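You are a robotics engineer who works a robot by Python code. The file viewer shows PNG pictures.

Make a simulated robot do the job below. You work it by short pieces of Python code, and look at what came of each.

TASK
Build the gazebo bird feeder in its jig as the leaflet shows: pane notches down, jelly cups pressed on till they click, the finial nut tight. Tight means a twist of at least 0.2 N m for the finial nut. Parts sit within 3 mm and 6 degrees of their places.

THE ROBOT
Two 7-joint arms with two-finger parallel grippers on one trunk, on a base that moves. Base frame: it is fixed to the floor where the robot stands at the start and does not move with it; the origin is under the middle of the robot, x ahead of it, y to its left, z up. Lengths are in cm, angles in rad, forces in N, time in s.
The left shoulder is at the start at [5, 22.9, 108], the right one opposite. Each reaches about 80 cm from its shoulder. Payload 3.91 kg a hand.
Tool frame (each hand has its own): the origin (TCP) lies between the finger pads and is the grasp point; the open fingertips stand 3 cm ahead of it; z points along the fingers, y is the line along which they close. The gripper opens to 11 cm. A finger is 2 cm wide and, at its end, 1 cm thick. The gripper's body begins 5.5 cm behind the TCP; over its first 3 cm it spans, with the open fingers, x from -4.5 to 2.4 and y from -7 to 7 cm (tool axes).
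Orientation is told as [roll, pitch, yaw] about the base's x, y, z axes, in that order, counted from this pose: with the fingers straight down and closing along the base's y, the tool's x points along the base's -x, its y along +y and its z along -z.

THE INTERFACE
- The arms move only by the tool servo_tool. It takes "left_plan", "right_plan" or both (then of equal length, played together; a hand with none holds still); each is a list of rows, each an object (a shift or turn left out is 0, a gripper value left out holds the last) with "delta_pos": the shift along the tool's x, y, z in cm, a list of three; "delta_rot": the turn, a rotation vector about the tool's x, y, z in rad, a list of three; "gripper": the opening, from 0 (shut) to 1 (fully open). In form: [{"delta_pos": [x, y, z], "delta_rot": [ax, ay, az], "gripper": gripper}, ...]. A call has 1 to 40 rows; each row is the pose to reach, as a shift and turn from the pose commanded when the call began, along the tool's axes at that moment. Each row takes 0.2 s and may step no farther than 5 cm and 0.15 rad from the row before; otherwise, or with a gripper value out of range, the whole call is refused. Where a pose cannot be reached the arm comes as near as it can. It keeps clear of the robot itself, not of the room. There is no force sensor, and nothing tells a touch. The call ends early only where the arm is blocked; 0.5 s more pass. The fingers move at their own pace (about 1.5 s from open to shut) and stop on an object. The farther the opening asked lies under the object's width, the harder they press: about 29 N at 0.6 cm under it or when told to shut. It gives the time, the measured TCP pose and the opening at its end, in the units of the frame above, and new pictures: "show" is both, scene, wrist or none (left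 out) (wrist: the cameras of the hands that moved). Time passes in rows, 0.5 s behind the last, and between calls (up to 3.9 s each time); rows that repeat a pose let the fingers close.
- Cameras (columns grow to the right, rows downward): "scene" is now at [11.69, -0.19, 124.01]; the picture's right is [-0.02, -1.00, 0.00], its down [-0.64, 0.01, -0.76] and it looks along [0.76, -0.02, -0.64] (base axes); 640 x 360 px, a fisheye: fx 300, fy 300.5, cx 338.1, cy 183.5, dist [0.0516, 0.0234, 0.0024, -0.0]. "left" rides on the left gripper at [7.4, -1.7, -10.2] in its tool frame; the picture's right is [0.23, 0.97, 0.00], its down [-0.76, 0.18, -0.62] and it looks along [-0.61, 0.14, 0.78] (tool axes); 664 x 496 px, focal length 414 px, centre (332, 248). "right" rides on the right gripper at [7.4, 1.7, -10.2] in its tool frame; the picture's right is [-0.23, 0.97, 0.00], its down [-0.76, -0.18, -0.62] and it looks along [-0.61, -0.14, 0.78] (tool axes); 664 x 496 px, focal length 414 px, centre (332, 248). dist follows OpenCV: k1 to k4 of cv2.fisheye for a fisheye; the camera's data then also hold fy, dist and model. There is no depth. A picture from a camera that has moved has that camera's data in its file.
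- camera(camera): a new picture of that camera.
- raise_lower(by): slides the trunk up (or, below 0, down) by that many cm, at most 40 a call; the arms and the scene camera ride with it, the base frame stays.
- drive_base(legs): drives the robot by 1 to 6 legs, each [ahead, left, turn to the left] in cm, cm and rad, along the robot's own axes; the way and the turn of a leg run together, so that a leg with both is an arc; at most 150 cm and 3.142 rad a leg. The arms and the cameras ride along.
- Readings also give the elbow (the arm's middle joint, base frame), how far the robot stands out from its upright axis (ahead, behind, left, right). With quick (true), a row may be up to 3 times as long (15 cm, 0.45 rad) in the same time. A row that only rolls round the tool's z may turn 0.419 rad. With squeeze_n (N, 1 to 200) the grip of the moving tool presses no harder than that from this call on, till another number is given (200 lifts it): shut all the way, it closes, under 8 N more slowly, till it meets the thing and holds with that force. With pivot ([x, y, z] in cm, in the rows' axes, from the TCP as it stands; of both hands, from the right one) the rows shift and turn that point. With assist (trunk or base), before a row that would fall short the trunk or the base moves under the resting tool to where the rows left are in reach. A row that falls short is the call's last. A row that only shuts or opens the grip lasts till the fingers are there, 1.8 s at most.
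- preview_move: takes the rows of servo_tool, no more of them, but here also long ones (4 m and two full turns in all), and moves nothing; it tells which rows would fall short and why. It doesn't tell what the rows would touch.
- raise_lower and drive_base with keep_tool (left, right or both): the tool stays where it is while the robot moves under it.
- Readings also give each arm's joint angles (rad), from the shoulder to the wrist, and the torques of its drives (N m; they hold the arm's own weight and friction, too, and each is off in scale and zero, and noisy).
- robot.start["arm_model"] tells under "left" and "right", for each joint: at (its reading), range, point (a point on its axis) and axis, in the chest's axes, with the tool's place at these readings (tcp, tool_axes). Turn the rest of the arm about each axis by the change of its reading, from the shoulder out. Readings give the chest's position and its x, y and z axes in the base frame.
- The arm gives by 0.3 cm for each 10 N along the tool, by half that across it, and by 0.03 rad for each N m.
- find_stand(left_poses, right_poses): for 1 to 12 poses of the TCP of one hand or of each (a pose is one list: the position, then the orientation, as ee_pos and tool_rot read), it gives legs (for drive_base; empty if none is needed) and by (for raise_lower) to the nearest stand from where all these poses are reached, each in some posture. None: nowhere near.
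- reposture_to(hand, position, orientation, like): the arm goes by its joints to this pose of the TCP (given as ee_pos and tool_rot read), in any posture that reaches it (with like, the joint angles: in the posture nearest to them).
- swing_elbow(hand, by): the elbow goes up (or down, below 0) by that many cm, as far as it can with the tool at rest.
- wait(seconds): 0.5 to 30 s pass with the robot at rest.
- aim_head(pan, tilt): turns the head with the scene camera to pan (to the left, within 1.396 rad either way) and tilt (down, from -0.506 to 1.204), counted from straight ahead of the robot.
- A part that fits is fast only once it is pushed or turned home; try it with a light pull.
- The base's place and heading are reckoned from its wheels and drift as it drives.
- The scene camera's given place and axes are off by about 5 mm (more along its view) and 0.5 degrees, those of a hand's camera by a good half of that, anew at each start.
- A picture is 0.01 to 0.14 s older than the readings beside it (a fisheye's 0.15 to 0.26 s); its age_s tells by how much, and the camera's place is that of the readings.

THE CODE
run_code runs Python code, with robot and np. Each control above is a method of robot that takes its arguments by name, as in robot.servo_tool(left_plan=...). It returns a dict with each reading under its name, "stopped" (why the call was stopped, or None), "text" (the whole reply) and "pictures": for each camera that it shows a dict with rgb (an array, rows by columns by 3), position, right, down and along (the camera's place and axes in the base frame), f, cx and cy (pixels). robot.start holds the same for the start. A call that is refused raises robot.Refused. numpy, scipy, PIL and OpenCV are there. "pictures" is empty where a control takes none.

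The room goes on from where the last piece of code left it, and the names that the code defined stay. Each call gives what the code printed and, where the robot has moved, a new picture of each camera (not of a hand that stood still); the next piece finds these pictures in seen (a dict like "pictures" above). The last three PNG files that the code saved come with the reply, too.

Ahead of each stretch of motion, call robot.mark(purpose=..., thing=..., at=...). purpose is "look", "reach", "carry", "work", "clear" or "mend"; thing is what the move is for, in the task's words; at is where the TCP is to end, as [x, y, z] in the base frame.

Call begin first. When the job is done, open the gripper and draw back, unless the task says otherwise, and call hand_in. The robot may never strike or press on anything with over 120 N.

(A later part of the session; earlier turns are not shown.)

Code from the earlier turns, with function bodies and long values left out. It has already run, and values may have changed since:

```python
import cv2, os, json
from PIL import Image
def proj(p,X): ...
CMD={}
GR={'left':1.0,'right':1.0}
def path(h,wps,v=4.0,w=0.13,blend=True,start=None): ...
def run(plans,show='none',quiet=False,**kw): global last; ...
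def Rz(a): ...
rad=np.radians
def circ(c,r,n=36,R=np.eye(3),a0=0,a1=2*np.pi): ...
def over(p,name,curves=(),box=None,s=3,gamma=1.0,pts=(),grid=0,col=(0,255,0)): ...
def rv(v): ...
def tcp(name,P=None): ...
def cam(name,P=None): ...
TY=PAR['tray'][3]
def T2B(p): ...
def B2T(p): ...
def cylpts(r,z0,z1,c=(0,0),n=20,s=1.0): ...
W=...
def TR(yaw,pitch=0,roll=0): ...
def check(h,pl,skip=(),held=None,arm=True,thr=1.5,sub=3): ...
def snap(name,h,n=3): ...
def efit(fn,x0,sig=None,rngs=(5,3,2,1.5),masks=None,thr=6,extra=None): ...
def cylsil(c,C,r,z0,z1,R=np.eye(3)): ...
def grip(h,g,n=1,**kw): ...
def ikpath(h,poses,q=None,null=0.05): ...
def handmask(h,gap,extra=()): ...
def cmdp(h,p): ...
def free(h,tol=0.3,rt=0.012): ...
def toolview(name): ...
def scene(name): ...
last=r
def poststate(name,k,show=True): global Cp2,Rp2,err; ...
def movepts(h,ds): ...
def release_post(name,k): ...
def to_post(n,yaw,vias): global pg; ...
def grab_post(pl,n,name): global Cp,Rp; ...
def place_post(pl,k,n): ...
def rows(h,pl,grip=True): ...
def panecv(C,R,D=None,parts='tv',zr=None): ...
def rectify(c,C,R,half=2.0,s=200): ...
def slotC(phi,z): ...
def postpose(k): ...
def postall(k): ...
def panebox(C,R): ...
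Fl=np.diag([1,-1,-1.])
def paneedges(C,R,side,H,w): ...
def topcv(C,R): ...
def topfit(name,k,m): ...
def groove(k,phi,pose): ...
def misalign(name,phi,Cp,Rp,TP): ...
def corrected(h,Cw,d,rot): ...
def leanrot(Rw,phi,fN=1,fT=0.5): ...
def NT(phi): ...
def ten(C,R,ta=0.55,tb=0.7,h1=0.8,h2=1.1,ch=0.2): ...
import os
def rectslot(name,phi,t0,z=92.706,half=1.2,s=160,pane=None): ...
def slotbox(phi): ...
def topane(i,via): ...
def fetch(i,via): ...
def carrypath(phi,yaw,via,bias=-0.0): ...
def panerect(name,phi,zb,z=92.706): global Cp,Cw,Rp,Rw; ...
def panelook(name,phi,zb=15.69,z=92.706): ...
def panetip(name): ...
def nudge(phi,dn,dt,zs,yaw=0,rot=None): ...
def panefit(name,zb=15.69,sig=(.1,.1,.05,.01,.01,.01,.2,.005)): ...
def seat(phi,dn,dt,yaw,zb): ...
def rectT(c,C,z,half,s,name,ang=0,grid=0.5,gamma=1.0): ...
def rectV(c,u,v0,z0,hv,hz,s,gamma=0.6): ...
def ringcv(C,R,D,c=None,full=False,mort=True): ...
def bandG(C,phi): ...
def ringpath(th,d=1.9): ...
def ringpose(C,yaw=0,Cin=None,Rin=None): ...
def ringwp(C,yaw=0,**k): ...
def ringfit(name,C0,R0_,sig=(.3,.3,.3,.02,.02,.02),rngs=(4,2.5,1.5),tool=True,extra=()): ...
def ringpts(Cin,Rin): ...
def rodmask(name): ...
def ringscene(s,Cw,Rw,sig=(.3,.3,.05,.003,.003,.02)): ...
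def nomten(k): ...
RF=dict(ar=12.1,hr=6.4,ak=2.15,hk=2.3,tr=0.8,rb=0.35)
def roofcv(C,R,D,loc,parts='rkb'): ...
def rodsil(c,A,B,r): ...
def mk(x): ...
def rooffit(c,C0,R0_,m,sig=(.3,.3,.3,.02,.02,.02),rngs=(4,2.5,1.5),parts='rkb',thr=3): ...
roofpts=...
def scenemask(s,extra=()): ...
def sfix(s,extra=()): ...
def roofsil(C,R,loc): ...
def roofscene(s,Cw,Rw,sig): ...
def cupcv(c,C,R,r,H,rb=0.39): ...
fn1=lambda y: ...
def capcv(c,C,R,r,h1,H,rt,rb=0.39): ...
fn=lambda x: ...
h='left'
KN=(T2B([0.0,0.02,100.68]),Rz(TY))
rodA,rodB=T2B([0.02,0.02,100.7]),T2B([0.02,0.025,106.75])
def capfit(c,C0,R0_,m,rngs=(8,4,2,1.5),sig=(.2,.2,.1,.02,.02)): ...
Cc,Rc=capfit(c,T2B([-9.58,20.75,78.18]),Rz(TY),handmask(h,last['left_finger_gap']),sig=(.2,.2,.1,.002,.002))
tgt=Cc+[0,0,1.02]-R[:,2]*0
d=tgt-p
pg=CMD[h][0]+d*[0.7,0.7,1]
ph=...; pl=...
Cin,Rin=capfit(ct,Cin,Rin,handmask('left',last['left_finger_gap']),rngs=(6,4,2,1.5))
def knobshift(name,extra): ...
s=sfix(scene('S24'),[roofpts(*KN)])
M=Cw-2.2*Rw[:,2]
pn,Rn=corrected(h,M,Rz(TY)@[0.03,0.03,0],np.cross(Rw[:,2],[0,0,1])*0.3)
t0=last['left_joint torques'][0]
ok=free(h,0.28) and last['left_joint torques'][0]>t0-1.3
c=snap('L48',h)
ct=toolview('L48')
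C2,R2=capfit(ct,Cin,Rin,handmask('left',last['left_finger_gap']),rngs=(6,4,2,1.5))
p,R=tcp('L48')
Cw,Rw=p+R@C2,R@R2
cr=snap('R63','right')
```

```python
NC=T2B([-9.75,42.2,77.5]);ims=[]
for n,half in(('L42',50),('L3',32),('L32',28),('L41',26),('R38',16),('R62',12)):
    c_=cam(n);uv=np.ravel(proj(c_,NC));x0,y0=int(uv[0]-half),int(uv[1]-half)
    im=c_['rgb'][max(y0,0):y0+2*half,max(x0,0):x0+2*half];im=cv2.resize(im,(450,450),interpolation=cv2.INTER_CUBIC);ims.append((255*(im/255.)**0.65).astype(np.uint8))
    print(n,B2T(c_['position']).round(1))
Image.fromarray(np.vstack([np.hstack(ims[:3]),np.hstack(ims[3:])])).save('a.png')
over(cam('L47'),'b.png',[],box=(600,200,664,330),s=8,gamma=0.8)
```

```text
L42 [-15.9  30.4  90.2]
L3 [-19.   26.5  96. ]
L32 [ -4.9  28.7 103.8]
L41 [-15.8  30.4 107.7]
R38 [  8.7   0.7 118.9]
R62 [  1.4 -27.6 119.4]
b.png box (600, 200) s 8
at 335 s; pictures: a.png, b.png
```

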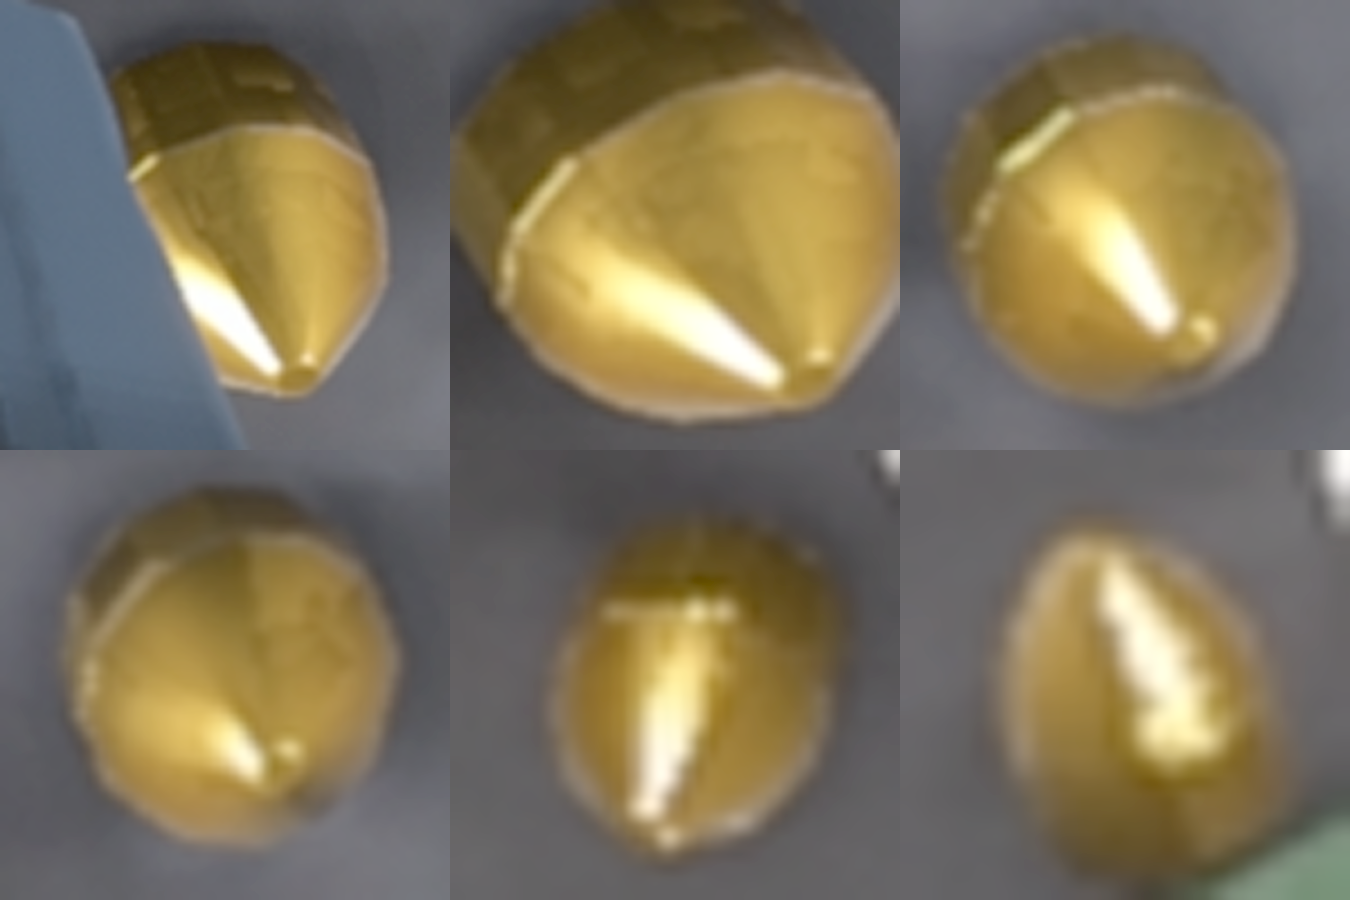

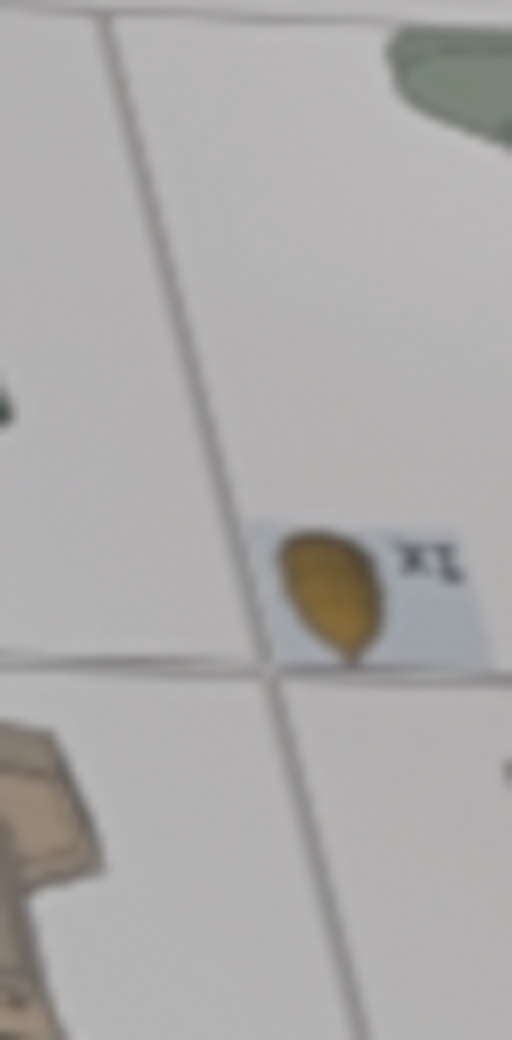

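```python
def nutcv(c,C,R,a,h1,H,loc,rt=0.14):
    """origin bottom centre; flats at 30k"""
    Rc=a/np.cos(rad(15));V=lambda k,z:C+R@[Rc*np.cos(rad(15+30*k)),Rc*np.sin(rad(15+30*k)),z];o=[]
    vis=[loc@[np.cos(rad(30*k)),np.sin(rad(30*k)),0]>a for k in range(12)];good=[loc@[np.cos(rad(30*k)),np.sin(rad(30*k)),0]>a+0.25*np.hypot(*loc[:2]) for k in range(12)]
    seg=lambda A,B:np.array([A+(B-A)*.12,A+(B-A)*.88])
    for k in range(12):
        if vis[k]!=vis[(k+1)%12]: o.append(seg(V(k,0),V(k,h1)))
        if good[k]: o+=[seg(V(k-1,0),V(k,0)),seg(V(k-1,h1),V(k,h1))]
    o.append(circ(C+R[:,2]*H,rt,10,R,*( (lambda t:(t+rad(110),t+rad(250)))(np.arctan2(loc[1],loc[0])) )))
    return o
names=['L42','L3','L32','L41','L40','L38','L25'];cams=[cam(n) for n in names];ms=[handmask('left',3.83)]+[None]*6
best=[]
for y0 in(0,10,20):
    def fn(x):
        o=[]
        for i,c_ in enumerate(cams):
            C=T2B([x[0]+x[6+2*i],x[1]+x[7+2*i],76.02]);R=Rz(TY+x[2]);o.append((c_,nutcv(c_,C,R,x[3],x[4],x[5],(c_['position']-T2B([-9.7,42.2,76]))@Rz(TY+rad(y0)))))
        return o
    x=efit(fn,np.r_[-9.75,42.2,rad(y0),1.3,1.6,3.5,np.zeros(14)],np.r_[.2,.2,.2,.1,.3,.3,np.ones(14)*.08],(5,3,2,1.5),ms,thr=3);print(y0,x.round(3));best.append((x,fn(x)))
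ims=[]
for j in range(3):
  for i,half in((0,50),(1,42)):
    c_=cams[i];uv=np.ravel(proj(c_,NC));b=(int(uv[0]-half),int(uv[1]-half),int(uv[0]+half),int(uv[1]+half));over(c_,'t.png',best[j][1][i][1],box=b,s=450/(2*half),gamma=0.6);ims.append(cv2.resize(np.array(Image.open('t.png')),(450,450)))
os.remove('t.png');Image.fromarray(np.vstack([np.hstack(ims[0::2]),np.hstack(ims[1::2])])).save('a.png')
```

```text
efit n 274 inl 0.85 med 0.31
0 [-9.697 42.387 -0.021  1.319  1.187  3.202  0.09   0.112  0.023  0.109 -0.087  0.003  0.001 -0.106  0.083 -0.055 -0.188 -0.009 -0.137  0.158]
efit n 278 inl 0.79 med 0.39
10 [-9.706 42.395  0.143  1.327  1.192  3.181  0.091  0.142  0.027  0.117 -0.078  0.002 -0.001 -0.11   0.075 -0.041 -0.187 -0.006 -0.125  0.155]
efit n 263 inl 0.85 med 0.31
20 [-9.689 42.385  0.484  1.324  1.205  3.2    0.087  0.118  0.018  0.107 -0.091 -0.     0.003 -0.108  0.086 -0.066 -0.191 -0.005 -0.152  0.157]
t.png box (436, 223) s 4.5
t.png box (552, 116) s 5.357142857142857
t.png box (436, 223) s 4.5
t.png box (552, 116) s 5.357142857142857
t.png box (436, 223) s 4.5
t.png box (552, 116) s 5.357142857142857
at 335 s; pictures: a.png
```

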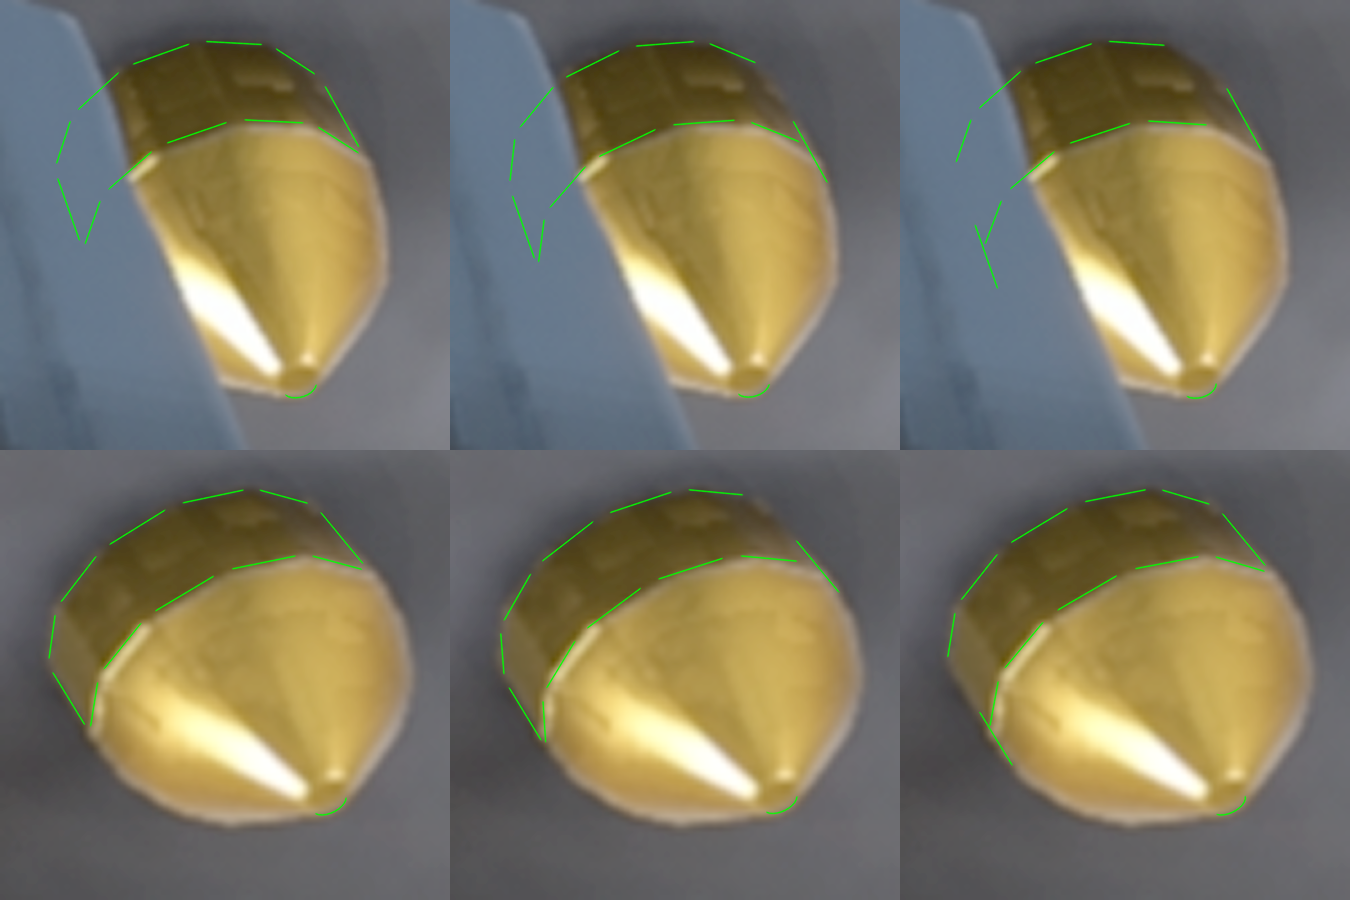

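```python
W['capset']=('c',0,0,2.9,103.6,104.7);W['capset2']=('c',0,0,1.8,103.6,105.85)
NP=np.array([-9.68,42.42,76.02]);W['nut']=('c',NP[0],NP[1],1.35,75,79.25)
p,R=CMD[h];Rg=TR(118.5);pg=cmdp(h,T2B(NP+[0,0,3.22]))
GR[h]=0.64
pl=path(h,[dict(p=p+[0,0,3.6],v=1.6),dict(p=T2B([-2,6,111.5]),R=TR(10),g=0.55,v=3),dict(p=T2B([-7,27,104]),R=TR(60),g=0.44,v=3.8,w=0.14),dict(p=T2B([-9.6,41,90]),R=TR(110),v=3.8,w=0.14),dict(p=pg+[0,0,5.5],R=Rg,v=2.5)])
check(h,pl+[(pg,Rg,.44)],thr=2.5);GR[h]=0.
def nutcarry(p0,ph,yaw=255):
    return path(h,[dict(p=p0+[0,0,2.5],v=1.0),dict(p=T2B([-9,38,92]),R=TR(145),v=3.8,w=0.14),dict(p=T2B([-5,20,108]),R=TR(200),v=3.8,w=0.14),dict(p=T2B([-0.7,2.5,112]),R=TR(yaw-4),v=3.2,w=0.14),dict(p=ph,R=TR(yaw),v=1.4)],start=(p0,Rg))
pc=nutcarry(pg,T2B([0,0,110.9]));print(len(pl),len(pc),ikpath(h,pl+[(pg,Rg)]+pc,null=0.02))
allr=pl+[(pg,Rg,.44)]+pc;print(len(allr))
print(robot.preview_move(left_plan=rows(h,allr[::2]+[allr[-1]]))['text'])
for rr in ([dict(delta_pos=[0,0,0.02],delta_rot=[0,0,0.4])],):
    try: print(robot.preview_move(left_plan=rr)['text'])
    except Exception as e: print('refused',e)
```

```text
left 22 rows; near: [(('fing', 'table'), (0.21, 21)), (('fing', 'capset'), (0.6, 0)), (('fing', 'prack'), (0.91, 21)), (('fing', 'nut'), (1.0, 21)), (('fing', 'rod'), (1.04, 3)), (('fing', 'cupset'), (1.52, 0)), (('fing', 'capset2'), (1.67, 3))] joint margin 0.35 [ 1.13  1.33 -1.84  1.76 -1.85  0.92 -0.53]
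21 23 ('err 0.00 marg 0.29', array([ 1.9 ,  0.23, -1.71,  1.56, -1.25,  1.52,  2.61]))
45
every row is in reach
every row is in reach
at 335 s; pictures: scene
```

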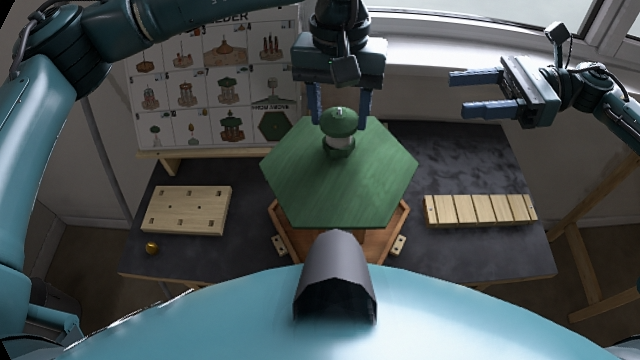

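```python
robot.mark(purpose='clear',thing='cap',at=(p+[0,0,4]).round(1).tolist())
run({h:[(p,R,0.64)]},quiet=True)
robot.mark(purpose='reach',thing='finial nut',at=pg.round(1).tolist())
run({h:pl});free(h)
c=snap('L49',h)
def nutfit(c,C0,R0_,m,rngs=(8,5,3,1.5),sig=(.2,.2,.1,.003,.003,.1)):
    loc=(c['position']-C0)@R0_;mk=lambda x:(C0+x[:3],R0_@rv(x[3:]))
    fn=lambda x:[(c,nutcv(c,*mk(x),1.32,1.2,3.2,loc))]
    x=efit(fn,np.zeros(6),sig,rngs,[m],thr=3);nutfit.cv=fn(x)[0][1];print('nut',x.round(4),efit.sd.round(3));return mk(x)
Cn,Rn=nutfit(c,T2B(NP),Rz(TY-0.025),handmask(h,last['left_finger_gap']));print(B2T(Cn))
over(c,'a.png',nutfit.cv+[circ(Cn+[0,0,3.2],0.14)],box=(280,80,400,200),s=8,gamma=0.6)
cr=snap('R64','right');over(cr,'b.png',capcv(cr,T2B([0.02,0.02,105.86]),np.eye(3),2.9,1.0,2.2,1.1)+rodsil(cr,rodA,rodB,0.29),box=(280,30,420,190),s=6)
```

```text
t 340.0 stopped: None chest [26.43, -9.46, 121.28]
  left [55.51 36.18 84.79] [0.001 0.    2.179] gap 4.88 err [ 0.04 -0.03  0.13] [-0.001  0.001  0.   ]
     q [1.18, 1.435, -1.737, 1.885, -1.813, 1.068, -0.56] tau [4.23, 2.1, 6.64, 0.57, -0.24, 0.03, 0.24]
free [-0.02 -0.02  0.  ] 0.0025
L49 {'cam': [-9.58, 42.63, 84.77], 'meas': [-9.7, 42.34, 84.79], 'fk': [-9.71, 42.46, 84.7], 'cmd': [-9.73, 42.37, 84.66]} {'cam': [0.0013, 0.0028, -0.0012], 'meas': [-0.0006, 0.0008, 0.0003], 'fk': [-0.0006, 0.0024, 0.0004]}
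efit n 52 inl 0.90 med 0.22
nut [-0.154 -0.058  0.017 -0.001  0.001 -0.002] [0.028 0.021 0.095 0.004 0.003 0.031]
[-9.839 42.38  76.037]
a.png box (280, 80) s 8
R64 {'cam': [-0.01, -19.03, 110.65], 'meas': [-0.05, -18.95, 110.69], 'fk': [-0.02, -18.93, 110.68], 'cmd': [0.0, -19.0, 110.6]} {'cam': [0.0014, -0.0003, 0.0022], 'meas': [0.0009, -0.0009, 0.0014], 'fk': [0.0016, 0.0003, 0.0023]}
b.png box (280, 30) s 6
at 340 s; pictures: scene, left, a.png, b.png
```

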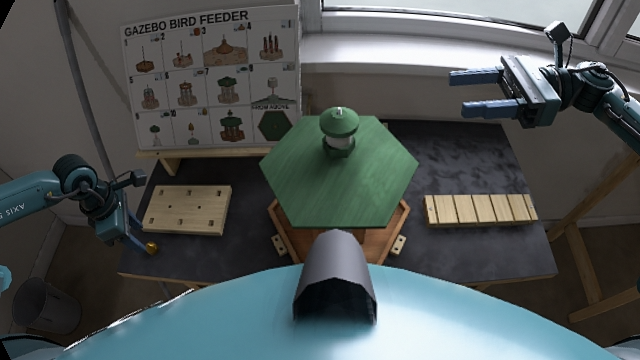

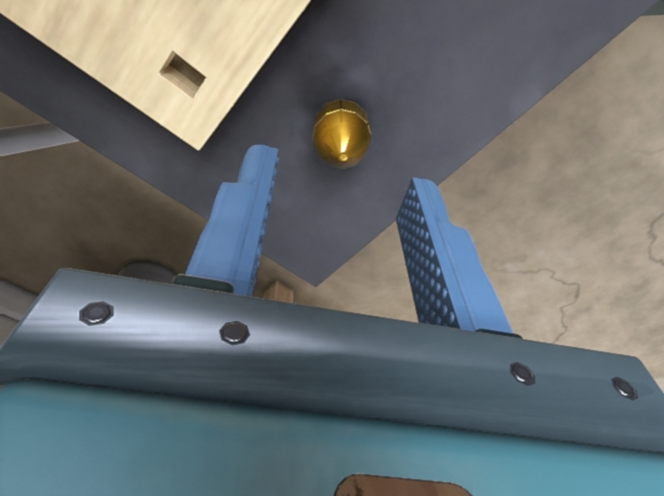

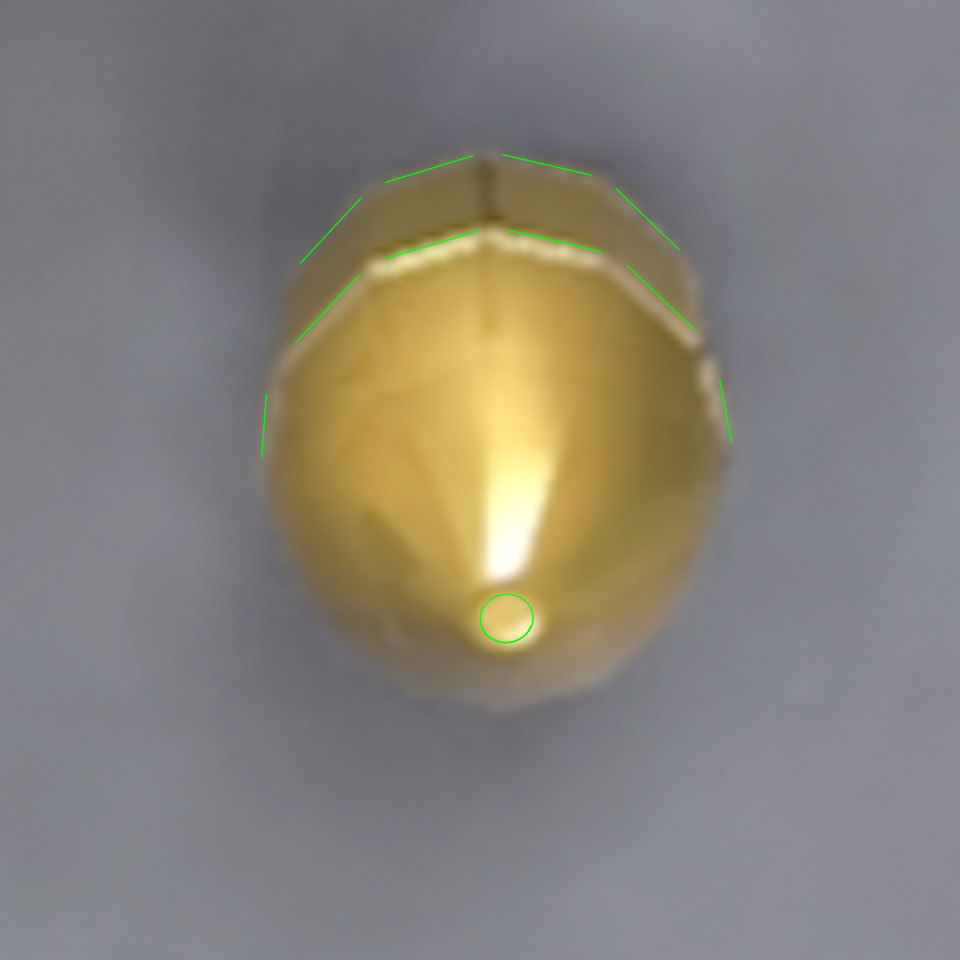

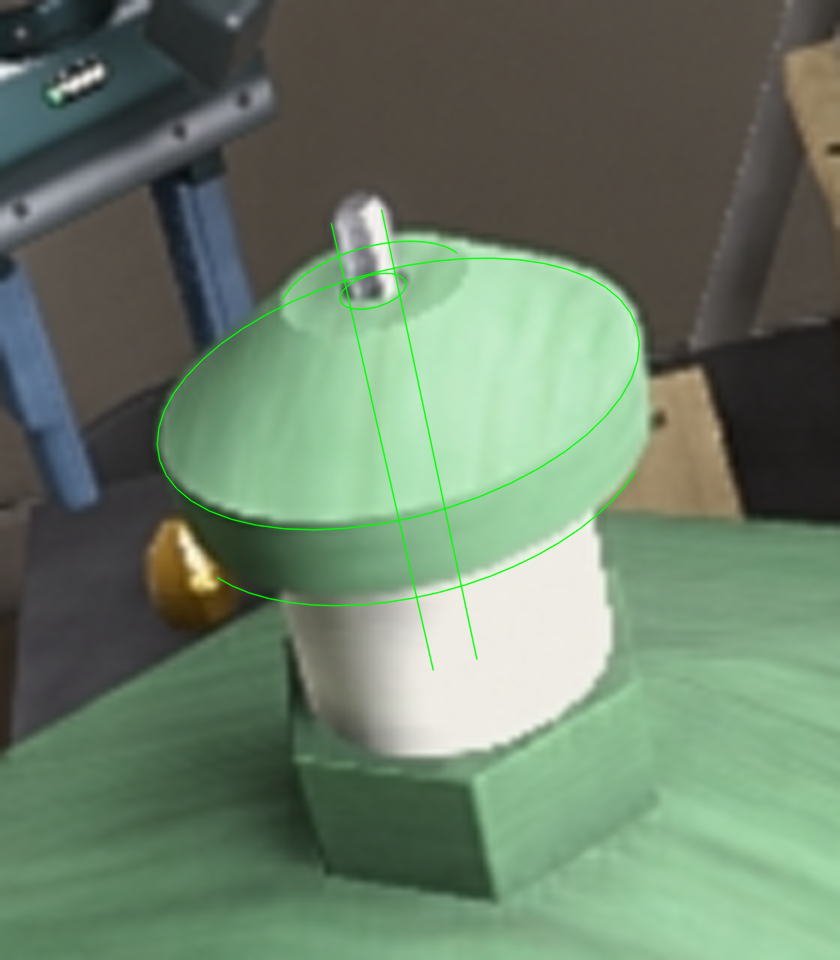

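```python
p,R=tcp('L49');print('nut in tool',R.T@(Cn-p));d=Cn+[0,0,3.22]-p;print(d@Rz(TY))
pg=CMD[h][0]+d
pl=path(h,[dict(p=pg+[0,0,1.2],v=1.2),dict(p=pg,v=0.6)]);run({h:pl})
if free(h):
    snap('L50',h);ct=toolview('L50');C1,R1=nutfit(ct,np.array([0,0,3.22]),R.T@Rn,handmask(h,last['left_finger_gap']),sig=(.2,.2,.1,.003,.003,.03));print(C1)
    if abs(C1[0])<0.12:
        grip(h,0.0)
        snap('L51',h);ct=toolview('L51');Cin,Rin=nutfit(ct,C1*[1,0,1],R1,handmask(h,last['left_finger_gap']),sig=(.2,.2,.1,.02,.02,.03));print(Cin)
    over(ct,'a.png',nutfit.cv+[circ(Cin+3.2*Rin[:,2],0.14)],box=(260,110,420,270),s=7,gamma=0.6)
```

```text
nut in tool [0.013 0.189 8.716]
[-0.178 -0.099 -5.496]
t 341.7 stopped: None chest [26.51, -9.65, 121.11]
  left [55.36 36.17 79.19] [0.001 0.    2.177] gap 4.88 err [0.05 0.08 0.03] [-0.001  0.001 -0.002]
     q [1.187, 1.339, -1.901, 1.778, -1.85, 0.913, -0.527] tau [4.41, 1.89, 6.11, 0.24, -0.25, -0.01, 0.34]
free [ 0.03 -0.03 -0.  ] 0.0033
L50 {'cam': [-9.81, 42.41, 79.36], 'meas': [-9.85, 42.35, 79.19], 'fk': [-9.81, 42.22, 79.3], 'cmd': [-9.91, 42.27, 79.16]} {'cam': [0.0005, 0.0016, -0.0022], 'meas': [-0.0006, 0.0008, -0.0017], 'fk': [0.0019, 0.0027, -0.0007]}
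efit n 70 inl 0.80 med 0.16
nut [-0.133 -0.025  0.058  0.026  0.001  0.014] [0.029 0.014 0.07  0.007 0.003 0.018]
[-0.133 -0.025  3.278]
a.png box (260, 110) s 7
at 342 s; pictures: scene, left, a.png
```

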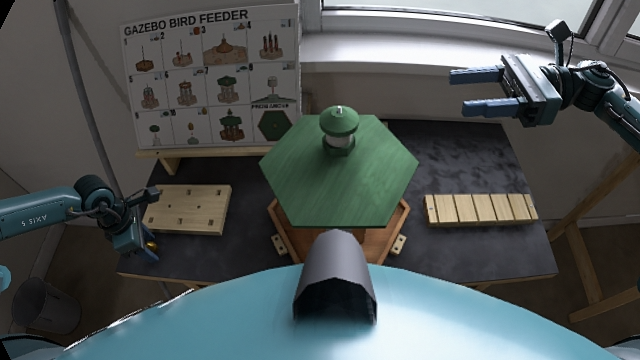

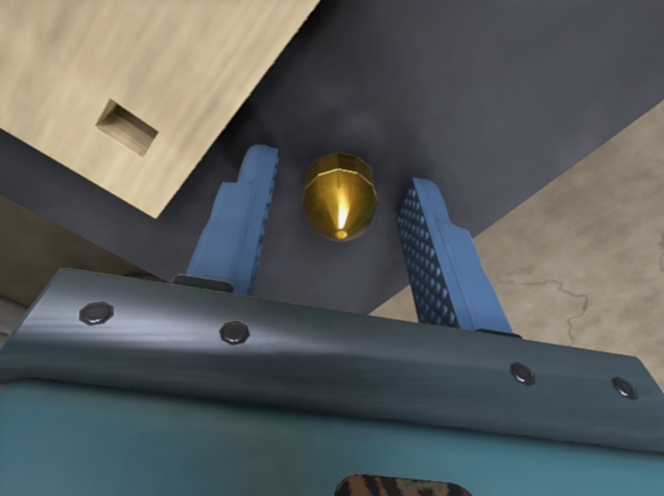

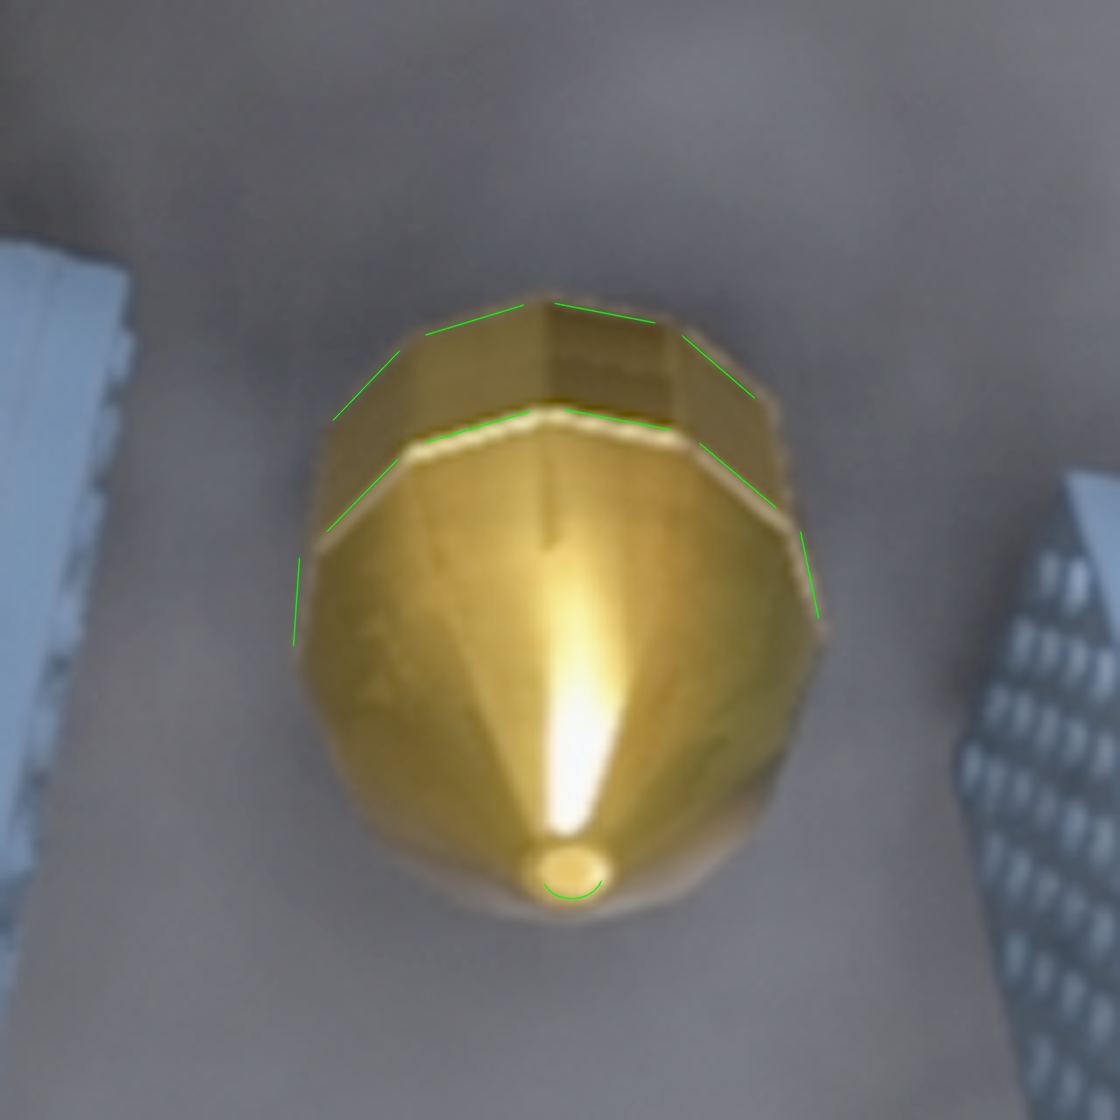

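```python
p,R=CMD[h];p=p+R@[-0.12,0,0.07]
run({h:[(p,R,0.36),(p,R,0.0)]});
snap('L51',h);ct=toolview('L51');Cin,Rin=nutfit(ct,np.array([0,0.02,3.25]),tcp('L51')[1].T@Rn,handmask(h,last['left_finger_gap']),sig=(.2,.2,.05,.003,.003,.03),rngs=(5,3,2,1.5));print(Cin)
over(ct,'a.png',nutfit.cv+[circ(Cin+3.2*Rin[:,2],0.14)],box=(260,110,420,270),s=7,gamma=0.6)
```

```text
t 342.4 stopped: None chest [26.51, -9.66, 121.11]
  left [55.34 36.29 79.28] [0.001 0.    2.177] gap 2.66 err [0.1  0.1  0.19] [-0.001  0.001 -0.002]
     q [1.187, 1.34, -1.901, 1.777, -1.847, 0.911, -0.532] tau [4.37, 1.36, 6.18, 0.45, -0.21, 0.09, 0.33]
L51 {'cam': [-9.71, 42.54, 79.31], 'meas': [-9.85, 42.47, 79.28], 'fk': [-9.81, 42.24, 79.3], 'cmd': [-9.97, 42.38, 79.09]} {'cam': [0.0019, -0.0001, -0.0014], 'meas': [-0.0006, 0.0008, -0.0017], 'fk': [-0.0001, 0.0019, -0.0022]}
efit n 54 inl 0.72 med 0.21
nut [ 0.026  0.045  0.016 -0.     0.     0.004] [0.029 0.012 0.059 0.003 0.003 0.02 ]
[0.026 0.065 3.266]
a.png box (260, 110) s 7
at 342 s; pictures: scene, left, a.png
```

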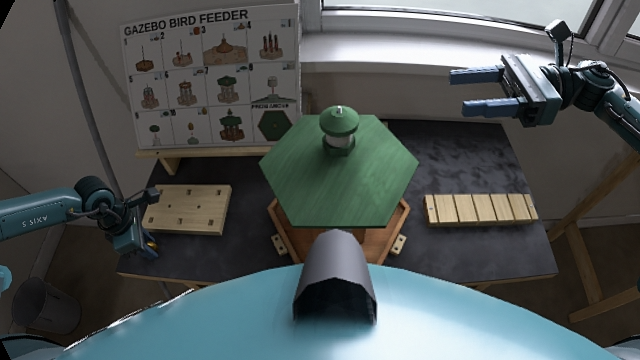

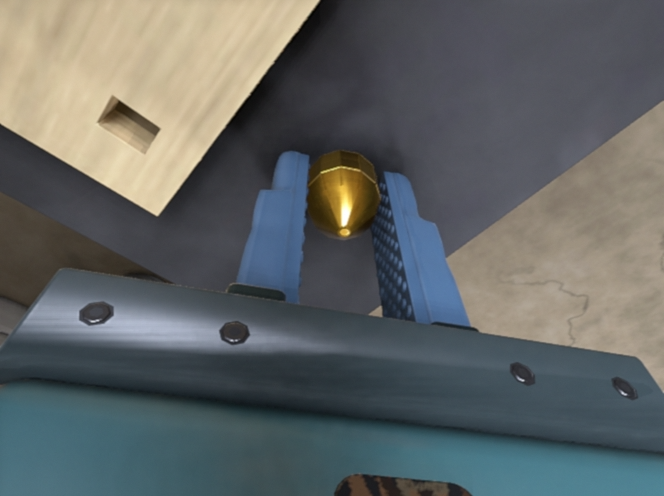

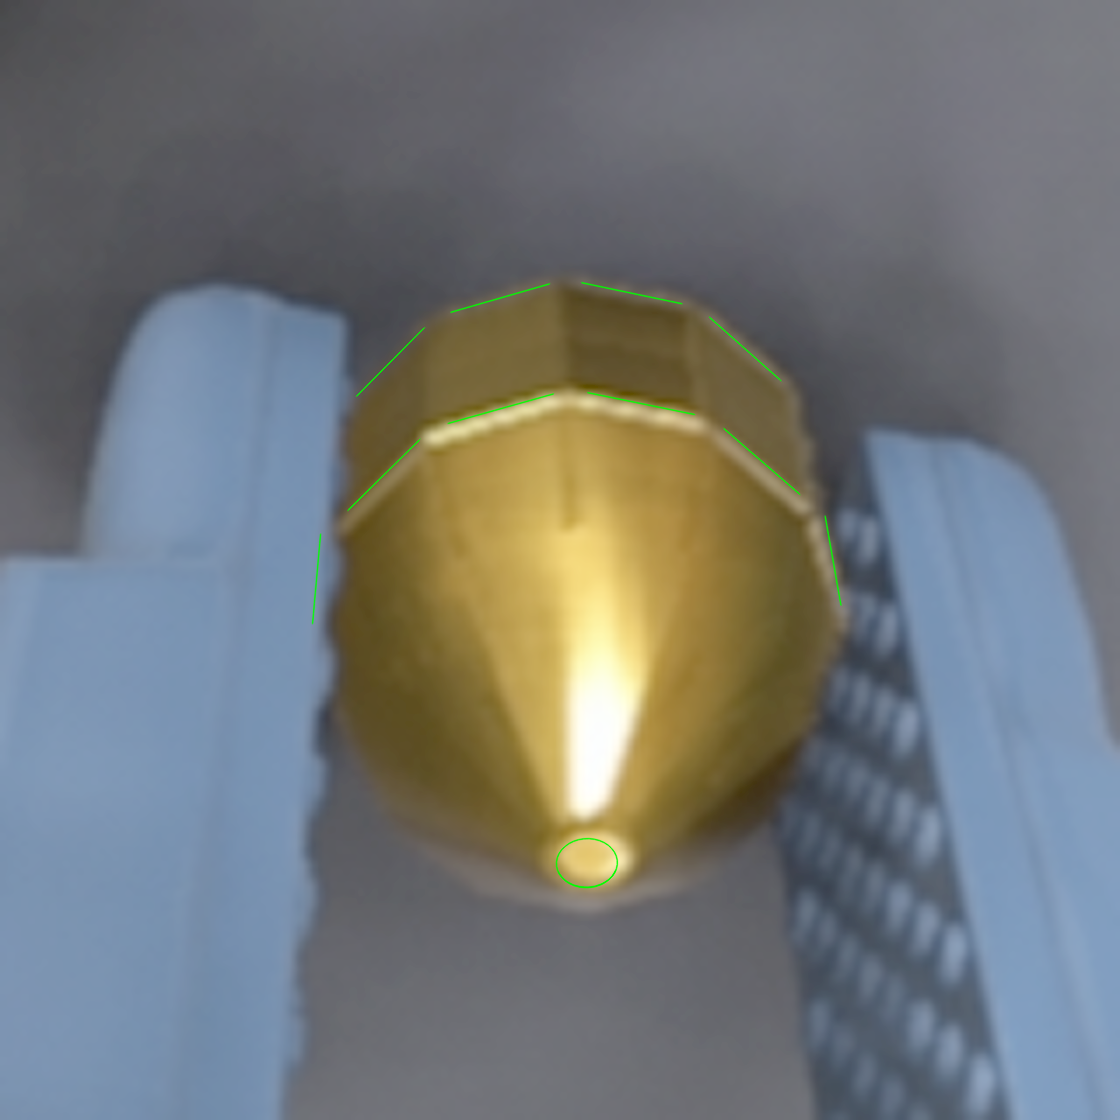

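```python
import inspect
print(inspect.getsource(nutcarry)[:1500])
print(W.keys())
print({k:W[k] for k in W if k in('nut','rod','cap','cupola','roof')})
print(KN, rodA, rodB, B2T(rodA),B2T(rodB))
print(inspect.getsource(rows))
```

```text
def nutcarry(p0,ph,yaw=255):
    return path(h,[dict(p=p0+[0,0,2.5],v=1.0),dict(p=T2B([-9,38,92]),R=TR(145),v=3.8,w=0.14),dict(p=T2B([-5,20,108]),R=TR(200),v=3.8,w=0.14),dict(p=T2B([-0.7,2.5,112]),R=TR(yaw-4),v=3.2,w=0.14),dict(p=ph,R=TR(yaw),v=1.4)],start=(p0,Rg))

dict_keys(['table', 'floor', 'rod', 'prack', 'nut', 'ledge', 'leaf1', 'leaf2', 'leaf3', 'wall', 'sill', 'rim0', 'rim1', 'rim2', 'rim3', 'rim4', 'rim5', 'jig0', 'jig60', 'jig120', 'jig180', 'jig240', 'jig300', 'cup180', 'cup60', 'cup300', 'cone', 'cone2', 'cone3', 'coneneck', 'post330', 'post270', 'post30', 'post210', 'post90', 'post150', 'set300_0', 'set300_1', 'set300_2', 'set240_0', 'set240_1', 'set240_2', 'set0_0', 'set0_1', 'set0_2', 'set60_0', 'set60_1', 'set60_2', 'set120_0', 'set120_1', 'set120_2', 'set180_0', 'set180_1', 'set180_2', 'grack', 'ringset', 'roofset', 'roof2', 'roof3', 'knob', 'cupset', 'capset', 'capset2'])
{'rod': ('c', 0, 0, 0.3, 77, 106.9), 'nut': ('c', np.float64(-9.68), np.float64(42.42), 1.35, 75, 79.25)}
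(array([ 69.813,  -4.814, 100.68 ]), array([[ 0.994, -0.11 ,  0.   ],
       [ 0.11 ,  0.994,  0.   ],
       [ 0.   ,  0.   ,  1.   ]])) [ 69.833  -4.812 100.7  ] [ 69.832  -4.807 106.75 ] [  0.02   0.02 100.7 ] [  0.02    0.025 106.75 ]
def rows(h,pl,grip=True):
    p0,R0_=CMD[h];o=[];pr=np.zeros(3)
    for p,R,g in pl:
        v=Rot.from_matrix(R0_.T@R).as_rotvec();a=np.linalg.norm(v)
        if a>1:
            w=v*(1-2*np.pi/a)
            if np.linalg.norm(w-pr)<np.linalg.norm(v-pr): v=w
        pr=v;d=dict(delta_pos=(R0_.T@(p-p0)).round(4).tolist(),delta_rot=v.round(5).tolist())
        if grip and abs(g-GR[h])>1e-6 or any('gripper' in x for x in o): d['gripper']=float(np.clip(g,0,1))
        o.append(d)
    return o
at 342 s; pictures: none, as the robot has not moved
```

```python
h='left'
W.pop('nut',None)
ph=cmdp('left',T2B([0.02,0.02,107.7])-TR(255)@Cin)
pl=nutcarry(CMD[h][0],ph)
heldn=cylpts(1.37,0.06,3.27)
print(heldn.shape,heldn.min(0),heldn.max(0))
check(h,pl,held=heldn,thr=3)
print(B2T(ph))
for r in pl[::3]: print(B2T(r[0]).round(1))
```

```text
(105, 3) [-1.37 -1.37  0.06] [1.37 1.37 3.27]
left 23 rows; near: [(('held', 'table'), (0.03, 0)), (('fing', 'table'), (0.3, 0)), (('held', 'rod'), (1.08, 21)), (('fing', 'rod'), (1.37, 22)), (('held', 'capset2'), (1.77, 22)), (('fing', 'prack'), (1.96, 0)), (('fing', 'capset2'), (2.04, 22)), (('held', 'capset'), (2.92, 22))] joint margin 0.30 [ 1.91  0.24 -1.71  1.58 -1.24  1.51  2.62]
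[ -0.099  -0.038 110.886]
[-10.   42.4  79.6]
[-9.7 41.3 84.3]
[-8.8 36.9 93. ]
[-7.1 29.4 99.7]
[ -5.4  21.8 106.4]
[ -3.5  14.  109.4]
[ -1.6   6.1 111.2]
[ -0.2   0.6 111.1]
at 342 s; pictures: none, as the robot has not moved
```

```python
robot.mark(purpose='carry',thing='finial nut',at=ph.round(1).tolist())
run({h:pl},squeeze_n=200)
free(h)
cL=snap('L52','left'); cR=snap('R65','right'); s=scene('S25')
def held_pose(name):
    p,R=tcp(name); return p+R@Cin, R@Rin
```

```text
t 347.6 stopped: None chest [26.51, -9.65, 121.1]
  left [ 69.82  -4.9  110.88] [-0.005  0.004 -1.725] gap 2.65 err [ 0.1  -0.02 -0.01] [ 0.005  0.004 -0.003]
     q [1.773, 0.236, -1.543, 1.562, -1.372, 1.653, 2.639] tau [9.36, -0.51, 8.01, -1.47, -0.19, 0.05, 0.26]
free [ 0.15 -0.1  -0.04] 0.0072
L52 {'cam': [0.04, 0.02, 111.02], 'meas': [-0.0, -0.07, 110.88], 'fk': [0.19, -0.15, 110.96], 'cmd': [-0.1, -0.04, 110.89]} {'cam': [0.003, 0.0053, -0.0028], 'meas': [0.0047, 0.0043, -0.0028], 'fk': [0.0052, 0.0044, -0.0026]}
R65 {'cam': [-0.02, -19.03, 110.64], 'meas': [-0.05, -18.95, 110.68], 'fk': [0.08, -19.11, 110.77], 'cmd': [0.0, -19.0, 110.6]} {'cam': [0.0015, -0.0002, 0.0023], 'meas': [0.0008, -0.0009, -0.0006], 'fk': [0.0026, -0.0018, 0.0019]}
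at 348 s; pictures: scene, left
```

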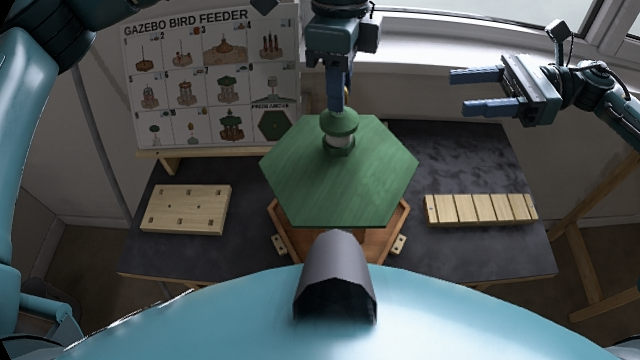

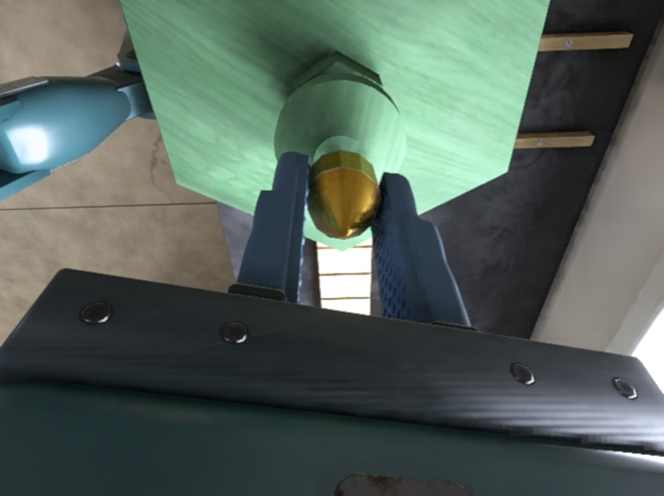

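```python
Cn,Rn=held_pose('L52'); print(B2T(Cn), Rn[:,2])
x=knobshift('L52',[heldn])
mL=handmask('left',last['left_finger_gap'],[])
C2,R2=nutfit(cL,Cn,Rn,mL)
print(B2T(C2))
over(cL,'a.png',list(nutfit.cv)+list(knobshift.cv),box=(230,30,450,270),s=4,gamma=0.7)
loc=(cR['position']-Cn)@Rn
over(cR,'b.png',list(nutcv(cR,Cn,Rn,1.32,1.2,3.2,loc))+list(rodsil(cR,T2B([0.02,0.025,105.87]),T2B([0.02,0.025,106.88]),0.29)),box=(270,0,430,150),s=6,gamma=0.6)
over(cR,'c.png',[],box=(270,0,430,150),s=6,gamma=0.6)
```

```text
[  0.131  -0.041 107.69 ] [ 0.003 -0.006  1.   ]
efit n 308 inl 0.90 med 0.19
roof seen at [ 0.107 -0.083  0.018  0.005]
efit n 57 inl 0.96 med 0.09
nut [-0.037  0.225  0.496  0.015  0.     0.004] [0.014 0.034 0.08  0.009 0.003 0.02 ]
[  0.119   0.187 108.185]
a.png box (230, 30) s 4
b.png box (270, 0) s 6
c.png box (270, 0) s 6
at 348 s; pictures: a.png, b.png, c.png
```

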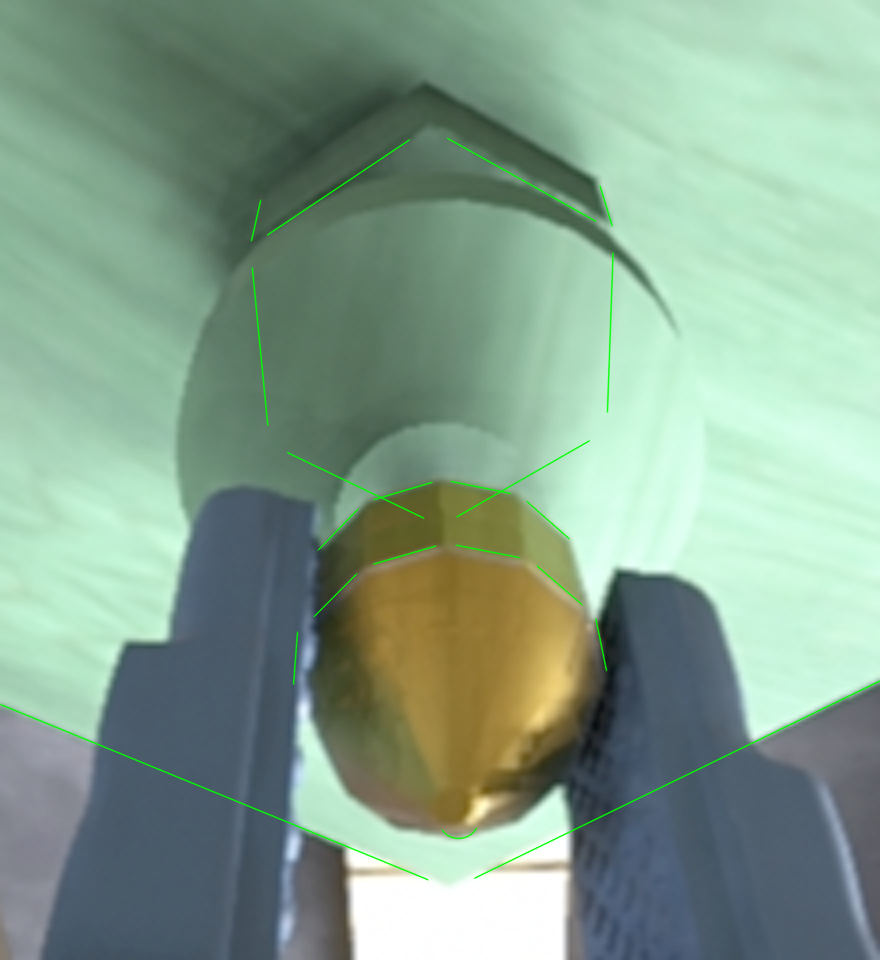

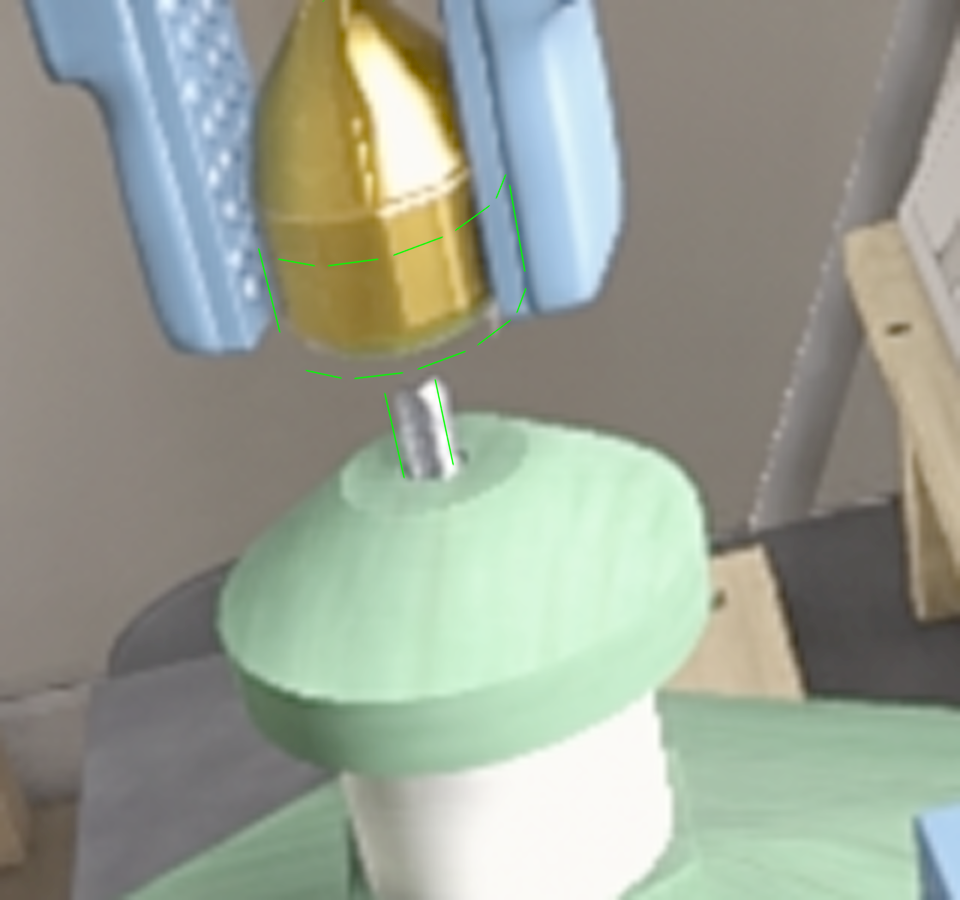

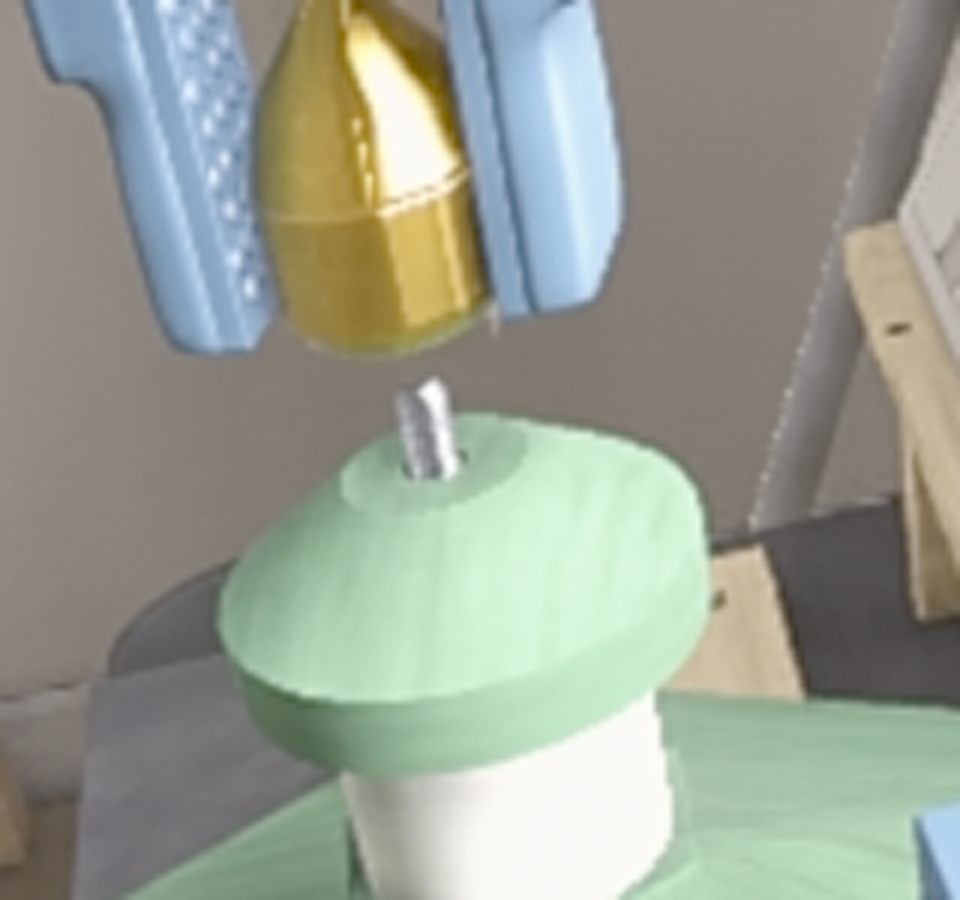

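```python
a=cam('L51')['rgb'][130:260,270:420];b=cL['rgb'][130:260,270:420]
Image.fromarray(cv2.resize(np.hstack([a,b]),None,fx=4,fy=4,interpolation=cv2.INTER_CUBIC)).save('a.png')
```

```text
at 348 s; pictures: a.png
```

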